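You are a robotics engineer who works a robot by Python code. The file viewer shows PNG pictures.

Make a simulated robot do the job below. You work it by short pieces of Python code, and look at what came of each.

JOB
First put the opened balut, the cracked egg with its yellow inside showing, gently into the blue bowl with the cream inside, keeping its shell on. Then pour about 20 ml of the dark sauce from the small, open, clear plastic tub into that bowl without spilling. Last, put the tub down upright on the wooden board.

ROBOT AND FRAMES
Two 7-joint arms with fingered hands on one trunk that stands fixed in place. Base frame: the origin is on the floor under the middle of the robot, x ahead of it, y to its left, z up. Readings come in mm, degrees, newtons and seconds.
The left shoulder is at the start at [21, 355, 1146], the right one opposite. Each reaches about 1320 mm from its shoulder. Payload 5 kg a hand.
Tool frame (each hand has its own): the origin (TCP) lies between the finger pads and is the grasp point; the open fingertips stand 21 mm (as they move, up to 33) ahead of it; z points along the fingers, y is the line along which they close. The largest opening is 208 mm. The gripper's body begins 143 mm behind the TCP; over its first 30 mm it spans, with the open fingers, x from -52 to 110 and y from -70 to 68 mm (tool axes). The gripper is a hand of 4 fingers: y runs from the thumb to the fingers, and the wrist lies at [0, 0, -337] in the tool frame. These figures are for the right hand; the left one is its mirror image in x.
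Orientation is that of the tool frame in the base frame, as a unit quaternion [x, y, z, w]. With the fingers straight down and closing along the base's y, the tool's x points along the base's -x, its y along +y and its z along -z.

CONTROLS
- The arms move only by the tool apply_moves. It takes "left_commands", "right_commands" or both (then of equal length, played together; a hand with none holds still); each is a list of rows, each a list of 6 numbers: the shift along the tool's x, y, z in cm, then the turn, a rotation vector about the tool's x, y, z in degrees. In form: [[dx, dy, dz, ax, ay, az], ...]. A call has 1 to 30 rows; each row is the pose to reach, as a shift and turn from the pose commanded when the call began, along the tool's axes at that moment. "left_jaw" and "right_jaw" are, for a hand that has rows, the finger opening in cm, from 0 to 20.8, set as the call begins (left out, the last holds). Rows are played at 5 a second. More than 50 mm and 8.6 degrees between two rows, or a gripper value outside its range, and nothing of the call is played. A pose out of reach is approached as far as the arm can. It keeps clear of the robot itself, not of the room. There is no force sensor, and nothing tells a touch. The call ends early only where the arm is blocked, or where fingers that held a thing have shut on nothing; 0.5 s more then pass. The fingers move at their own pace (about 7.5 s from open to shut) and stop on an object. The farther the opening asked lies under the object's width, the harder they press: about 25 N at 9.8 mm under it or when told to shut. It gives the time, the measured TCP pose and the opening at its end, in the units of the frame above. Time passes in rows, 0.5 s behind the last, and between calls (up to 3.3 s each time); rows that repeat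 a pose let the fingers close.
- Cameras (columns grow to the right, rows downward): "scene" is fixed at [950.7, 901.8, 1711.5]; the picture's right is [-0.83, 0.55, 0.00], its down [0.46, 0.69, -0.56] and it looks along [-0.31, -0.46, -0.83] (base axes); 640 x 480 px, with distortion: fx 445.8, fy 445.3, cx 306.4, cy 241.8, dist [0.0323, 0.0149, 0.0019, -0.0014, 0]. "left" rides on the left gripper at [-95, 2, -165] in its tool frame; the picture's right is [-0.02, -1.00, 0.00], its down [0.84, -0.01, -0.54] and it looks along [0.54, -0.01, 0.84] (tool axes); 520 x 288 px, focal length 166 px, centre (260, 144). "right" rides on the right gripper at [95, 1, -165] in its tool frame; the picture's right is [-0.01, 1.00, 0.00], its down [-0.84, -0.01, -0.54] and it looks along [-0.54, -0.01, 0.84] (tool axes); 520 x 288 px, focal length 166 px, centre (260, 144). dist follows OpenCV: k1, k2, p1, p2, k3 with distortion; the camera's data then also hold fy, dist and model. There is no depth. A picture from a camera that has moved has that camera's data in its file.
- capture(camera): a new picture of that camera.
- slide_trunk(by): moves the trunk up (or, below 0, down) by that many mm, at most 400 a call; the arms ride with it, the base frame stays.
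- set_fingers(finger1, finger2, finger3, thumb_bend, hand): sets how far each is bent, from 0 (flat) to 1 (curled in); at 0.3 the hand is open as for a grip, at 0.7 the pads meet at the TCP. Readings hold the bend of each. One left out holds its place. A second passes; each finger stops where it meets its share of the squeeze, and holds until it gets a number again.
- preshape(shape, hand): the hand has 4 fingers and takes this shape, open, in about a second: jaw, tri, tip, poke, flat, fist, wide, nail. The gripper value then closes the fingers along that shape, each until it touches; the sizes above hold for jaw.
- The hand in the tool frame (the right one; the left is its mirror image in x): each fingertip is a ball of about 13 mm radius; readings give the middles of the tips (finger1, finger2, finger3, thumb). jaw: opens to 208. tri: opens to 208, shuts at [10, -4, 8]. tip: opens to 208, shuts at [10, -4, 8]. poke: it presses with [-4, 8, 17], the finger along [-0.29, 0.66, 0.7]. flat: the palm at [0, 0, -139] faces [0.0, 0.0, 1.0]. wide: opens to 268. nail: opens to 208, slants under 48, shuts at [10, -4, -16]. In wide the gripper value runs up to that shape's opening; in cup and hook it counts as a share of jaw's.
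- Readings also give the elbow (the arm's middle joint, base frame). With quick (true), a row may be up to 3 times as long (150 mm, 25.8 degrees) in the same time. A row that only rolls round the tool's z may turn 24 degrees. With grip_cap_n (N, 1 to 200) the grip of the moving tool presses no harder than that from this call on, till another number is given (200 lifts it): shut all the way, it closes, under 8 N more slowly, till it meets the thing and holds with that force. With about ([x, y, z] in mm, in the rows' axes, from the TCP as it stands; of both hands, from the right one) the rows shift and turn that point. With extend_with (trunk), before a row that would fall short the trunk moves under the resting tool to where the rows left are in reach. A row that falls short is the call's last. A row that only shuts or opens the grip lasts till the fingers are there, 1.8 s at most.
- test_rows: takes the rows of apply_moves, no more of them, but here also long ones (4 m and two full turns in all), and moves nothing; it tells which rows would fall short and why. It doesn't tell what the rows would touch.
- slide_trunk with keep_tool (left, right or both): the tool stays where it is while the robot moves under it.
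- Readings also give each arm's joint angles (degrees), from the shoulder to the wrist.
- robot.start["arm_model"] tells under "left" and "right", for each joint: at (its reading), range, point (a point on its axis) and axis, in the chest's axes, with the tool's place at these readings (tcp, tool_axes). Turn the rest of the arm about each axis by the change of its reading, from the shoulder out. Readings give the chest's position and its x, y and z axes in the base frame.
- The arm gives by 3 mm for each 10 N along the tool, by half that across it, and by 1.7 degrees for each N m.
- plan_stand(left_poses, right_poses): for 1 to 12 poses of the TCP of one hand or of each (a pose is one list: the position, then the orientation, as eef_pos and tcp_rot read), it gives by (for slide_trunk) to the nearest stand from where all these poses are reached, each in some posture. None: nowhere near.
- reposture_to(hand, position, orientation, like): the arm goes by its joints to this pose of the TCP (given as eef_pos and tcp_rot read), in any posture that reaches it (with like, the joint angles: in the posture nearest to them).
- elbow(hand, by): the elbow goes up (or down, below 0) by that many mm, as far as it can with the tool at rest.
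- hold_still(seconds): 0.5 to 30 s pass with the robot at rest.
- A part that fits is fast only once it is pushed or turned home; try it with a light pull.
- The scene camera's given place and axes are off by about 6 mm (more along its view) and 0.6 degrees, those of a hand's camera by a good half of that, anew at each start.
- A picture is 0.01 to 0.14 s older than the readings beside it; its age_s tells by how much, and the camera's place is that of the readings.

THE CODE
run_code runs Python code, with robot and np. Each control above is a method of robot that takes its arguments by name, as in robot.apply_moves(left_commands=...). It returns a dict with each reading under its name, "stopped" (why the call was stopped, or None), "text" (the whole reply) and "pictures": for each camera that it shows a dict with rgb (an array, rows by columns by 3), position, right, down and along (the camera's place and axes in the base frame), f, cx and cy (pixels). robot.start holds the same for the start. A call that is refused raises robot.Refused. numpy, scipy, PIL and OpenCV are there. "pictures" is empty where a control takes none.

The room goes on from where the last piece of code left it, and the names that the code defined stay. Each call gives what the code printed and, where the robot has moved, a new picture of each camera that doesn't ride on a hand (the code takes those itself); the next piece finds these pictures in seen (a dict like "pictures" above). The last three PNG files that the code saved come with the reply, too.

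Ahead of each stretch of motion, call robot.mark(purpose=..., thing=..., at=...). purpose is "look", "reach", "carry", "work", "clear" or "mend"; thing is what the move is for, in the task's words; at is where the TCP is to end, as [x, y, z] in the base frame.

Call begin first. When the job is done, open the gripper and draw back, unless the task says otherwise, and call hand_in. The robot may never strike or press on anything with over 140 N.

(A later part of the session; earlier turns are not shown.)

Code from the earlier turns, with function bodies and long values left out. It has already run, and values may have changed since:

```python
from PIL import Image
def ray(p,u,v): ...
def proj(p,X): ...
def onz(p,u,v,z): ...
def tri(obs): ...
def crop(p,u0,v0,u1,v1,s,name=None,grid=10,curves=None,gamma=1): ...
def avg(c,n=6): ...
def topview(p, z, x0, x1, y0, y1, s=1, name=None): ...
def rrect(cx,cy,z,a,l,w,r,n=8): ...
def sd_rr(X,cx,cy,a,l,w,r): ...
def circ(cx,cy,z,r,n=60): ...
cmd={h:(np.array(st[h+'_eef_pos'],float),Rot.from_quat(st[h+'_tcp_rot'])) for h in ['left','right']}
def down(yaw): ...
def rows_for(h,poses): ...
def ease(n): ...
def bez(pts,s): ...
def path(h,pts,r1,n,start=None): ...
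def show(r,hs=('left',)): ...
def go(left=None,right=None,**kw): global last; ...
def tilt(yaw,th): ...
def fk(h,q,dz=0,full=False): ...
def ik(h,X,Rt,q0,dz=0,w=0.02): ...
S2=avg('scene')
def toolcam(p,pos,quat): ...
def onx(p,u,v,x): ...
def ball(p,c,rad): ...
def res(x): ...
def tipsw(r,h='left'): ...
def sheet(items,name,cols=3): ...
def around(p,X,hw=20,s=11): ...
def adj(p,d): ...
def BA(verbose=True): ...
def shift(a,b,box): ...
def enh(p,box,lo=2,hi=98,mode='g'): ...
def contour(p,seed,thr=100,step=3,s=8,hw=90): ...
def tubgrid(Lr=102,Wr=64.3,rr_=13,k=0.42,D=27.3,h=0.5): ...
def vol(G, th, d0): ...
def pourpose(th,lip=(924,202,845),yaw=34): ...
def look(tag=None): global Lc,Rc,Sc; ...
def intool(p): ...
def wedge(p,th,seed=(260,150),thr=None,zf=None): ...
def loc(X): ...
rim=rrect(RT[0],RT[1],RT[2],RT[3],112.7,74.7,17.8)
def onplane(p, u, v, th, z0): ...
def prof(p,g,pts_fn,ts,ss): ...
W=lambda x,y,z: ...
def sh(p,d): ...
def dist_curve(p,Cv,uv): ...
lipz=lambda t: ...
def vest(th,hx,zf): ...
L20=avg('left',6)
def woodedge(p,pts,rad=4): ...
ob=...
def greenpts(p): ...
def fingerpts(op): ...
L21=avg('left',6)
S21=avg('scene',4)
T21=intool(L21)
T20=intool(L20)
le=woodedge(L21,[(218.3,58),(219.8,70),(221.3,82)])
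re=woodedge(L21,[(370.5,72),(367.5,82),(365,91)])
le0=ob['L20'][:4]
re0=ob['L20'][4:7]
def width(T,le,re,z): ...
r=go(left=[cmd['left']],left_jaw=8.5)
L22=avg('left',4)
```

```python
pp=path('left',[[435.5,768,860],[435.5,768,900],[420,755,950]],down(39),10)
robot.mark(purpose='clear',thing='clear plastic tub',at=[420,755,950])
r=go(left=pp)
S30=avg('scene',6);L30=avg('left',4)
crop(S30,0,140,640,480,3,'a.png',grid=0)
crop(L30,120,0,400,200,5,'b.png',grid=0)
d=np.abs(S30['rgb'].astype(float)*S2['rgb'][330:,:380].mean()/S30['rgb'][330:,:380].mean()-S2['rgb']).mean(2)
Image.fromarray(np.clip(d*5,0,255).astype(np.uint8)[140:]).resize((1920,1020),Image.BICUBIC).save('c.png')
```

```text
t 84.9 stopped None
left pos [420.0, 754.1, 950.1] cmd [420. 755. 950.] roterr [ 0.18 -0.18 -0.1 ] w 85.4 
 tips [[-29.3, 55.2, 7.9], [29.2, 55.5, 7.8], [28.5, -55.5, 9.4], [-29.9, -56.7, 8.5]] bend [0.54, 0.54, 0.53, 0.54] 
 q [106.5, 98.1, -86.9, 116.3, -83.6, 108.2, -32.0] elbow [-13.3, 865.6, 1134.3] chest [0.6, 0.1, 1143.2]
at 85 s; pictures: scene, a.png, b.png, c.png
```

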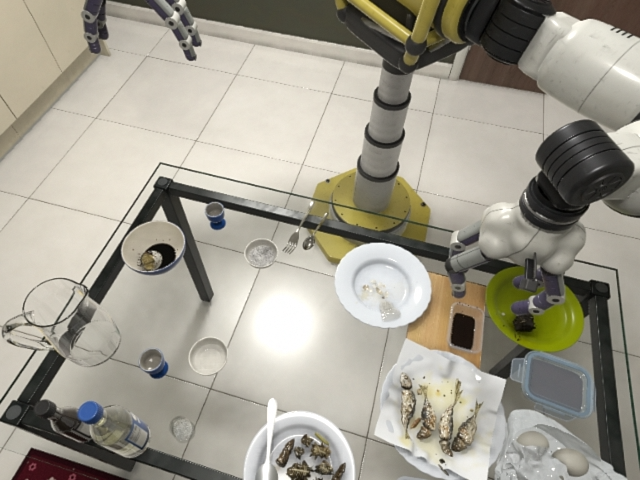

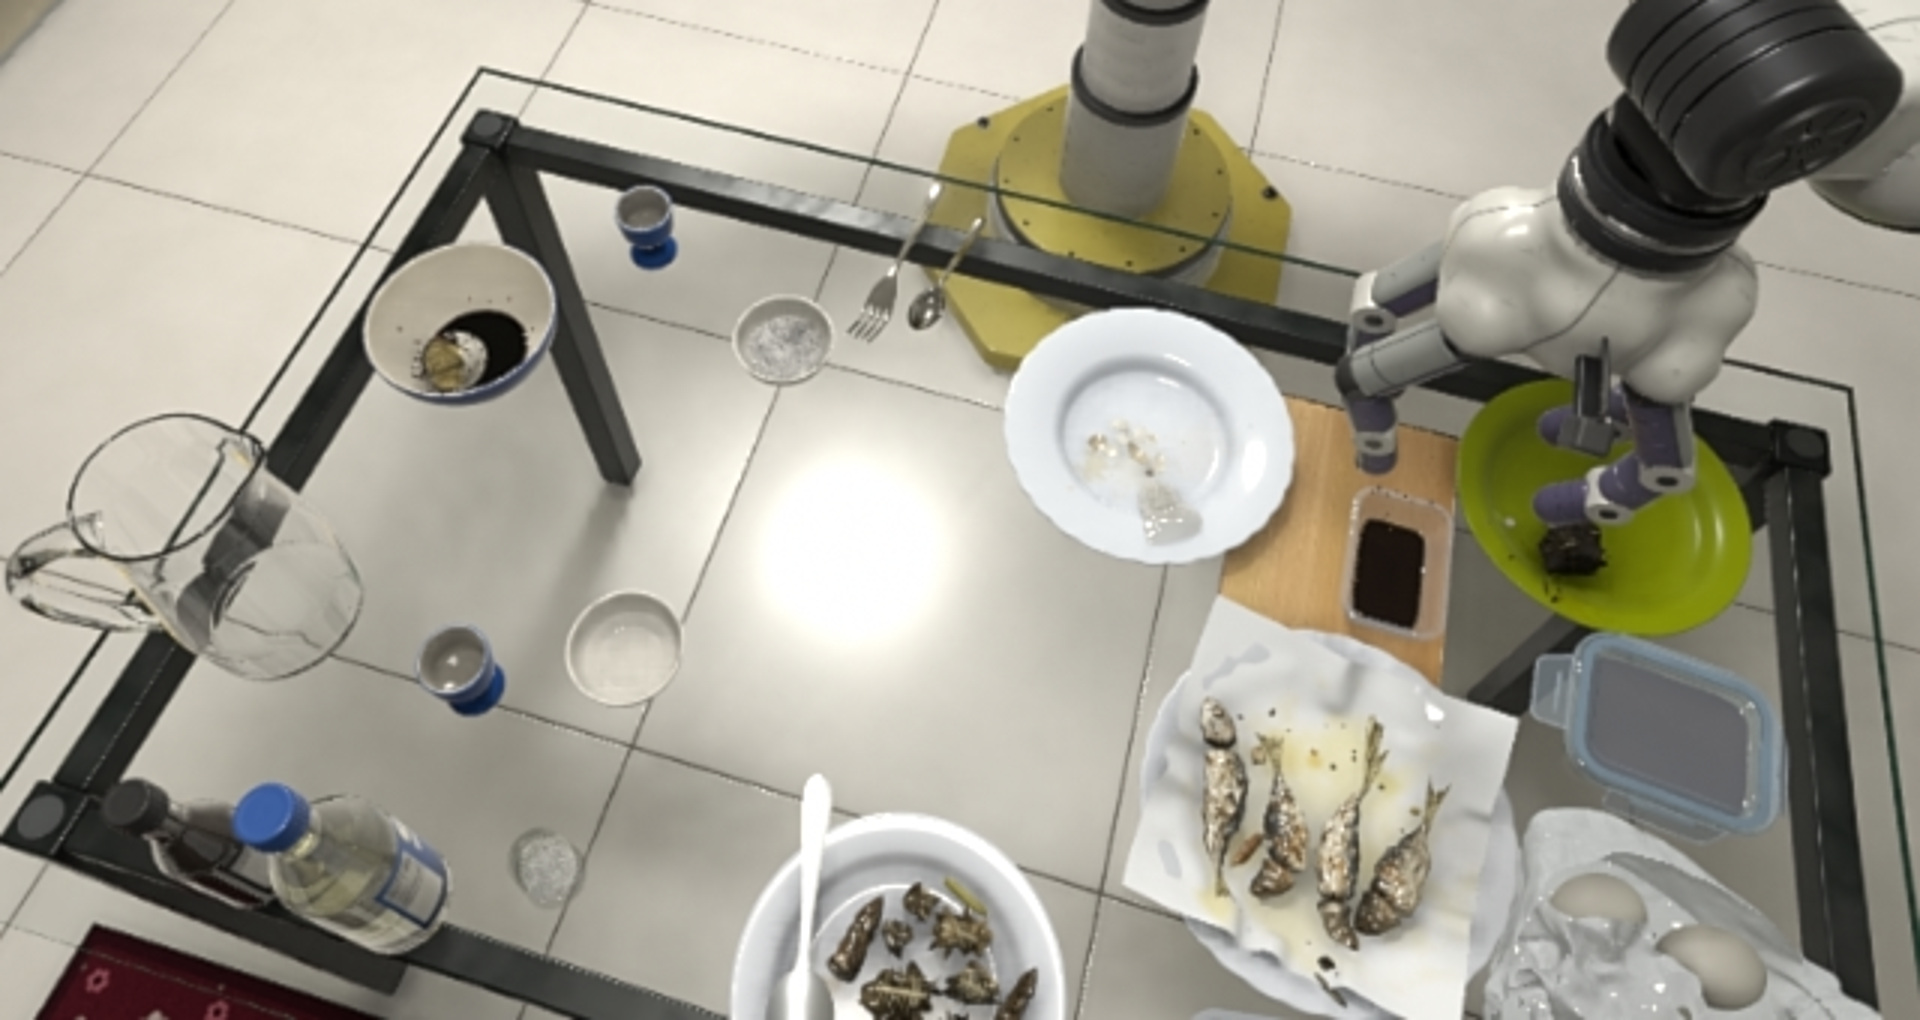

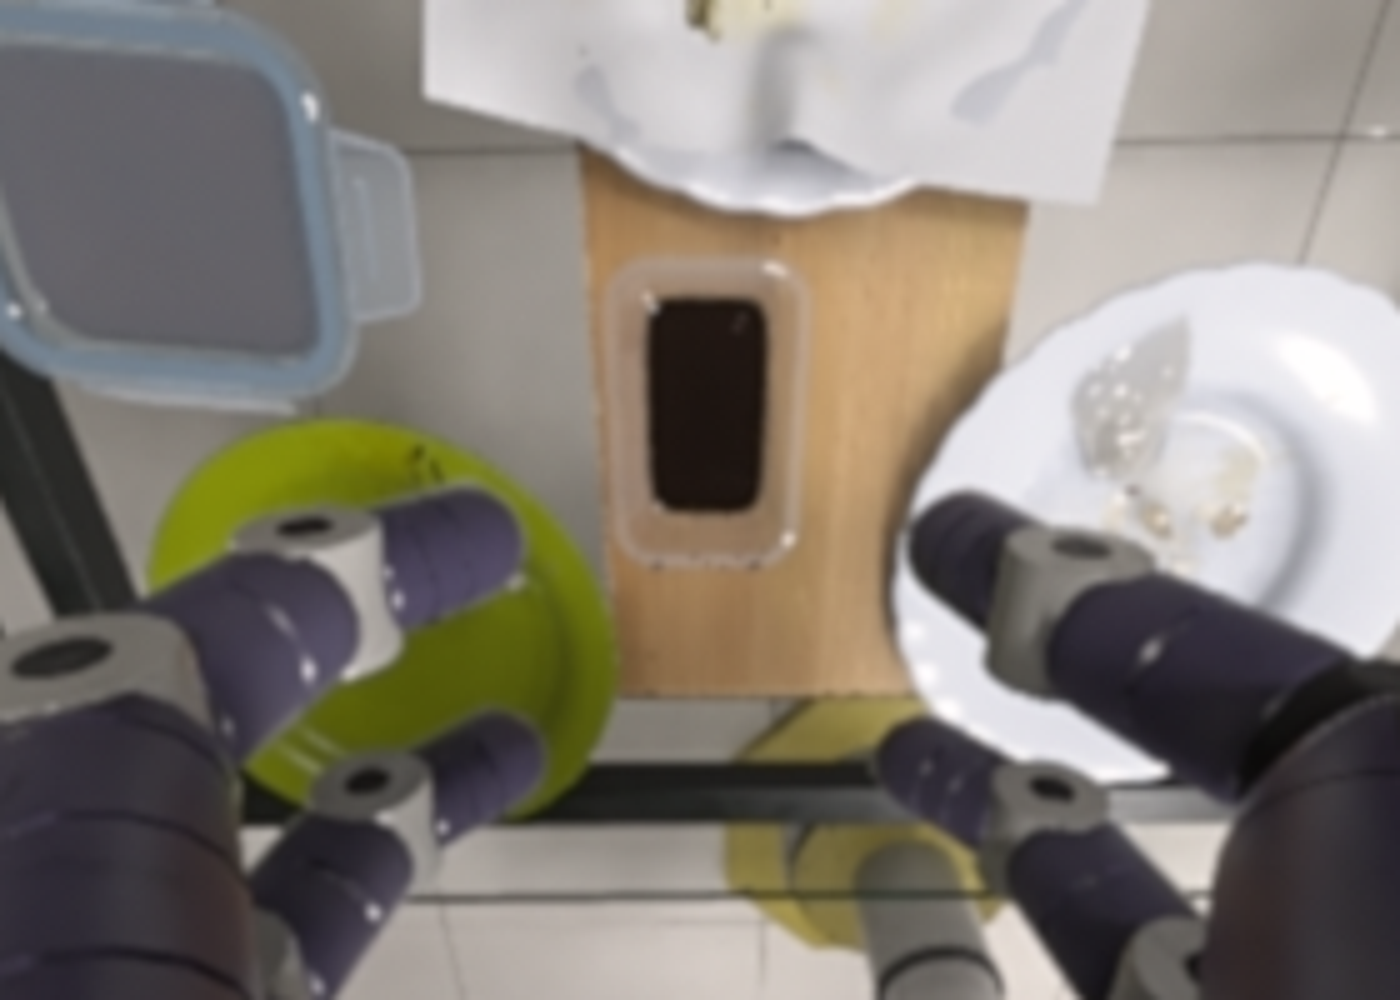

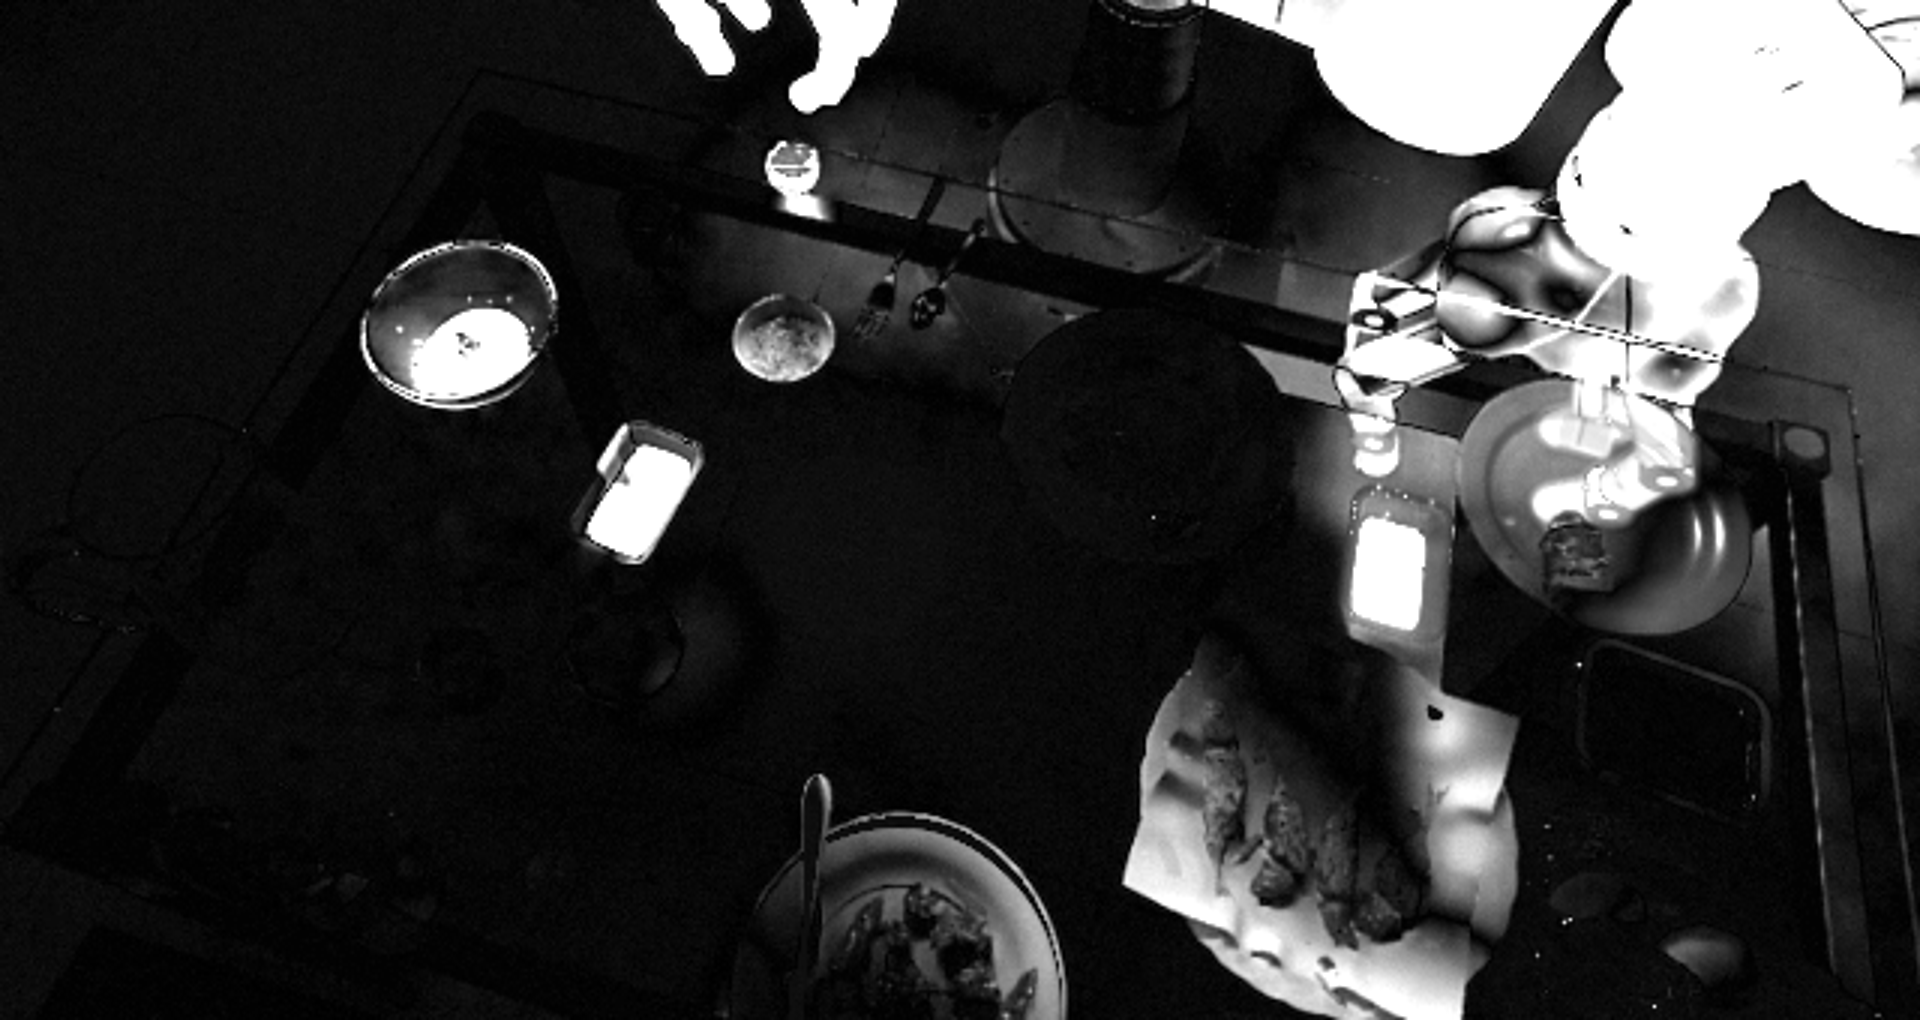

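Request:
hand_in()

```text
Handed in.
```

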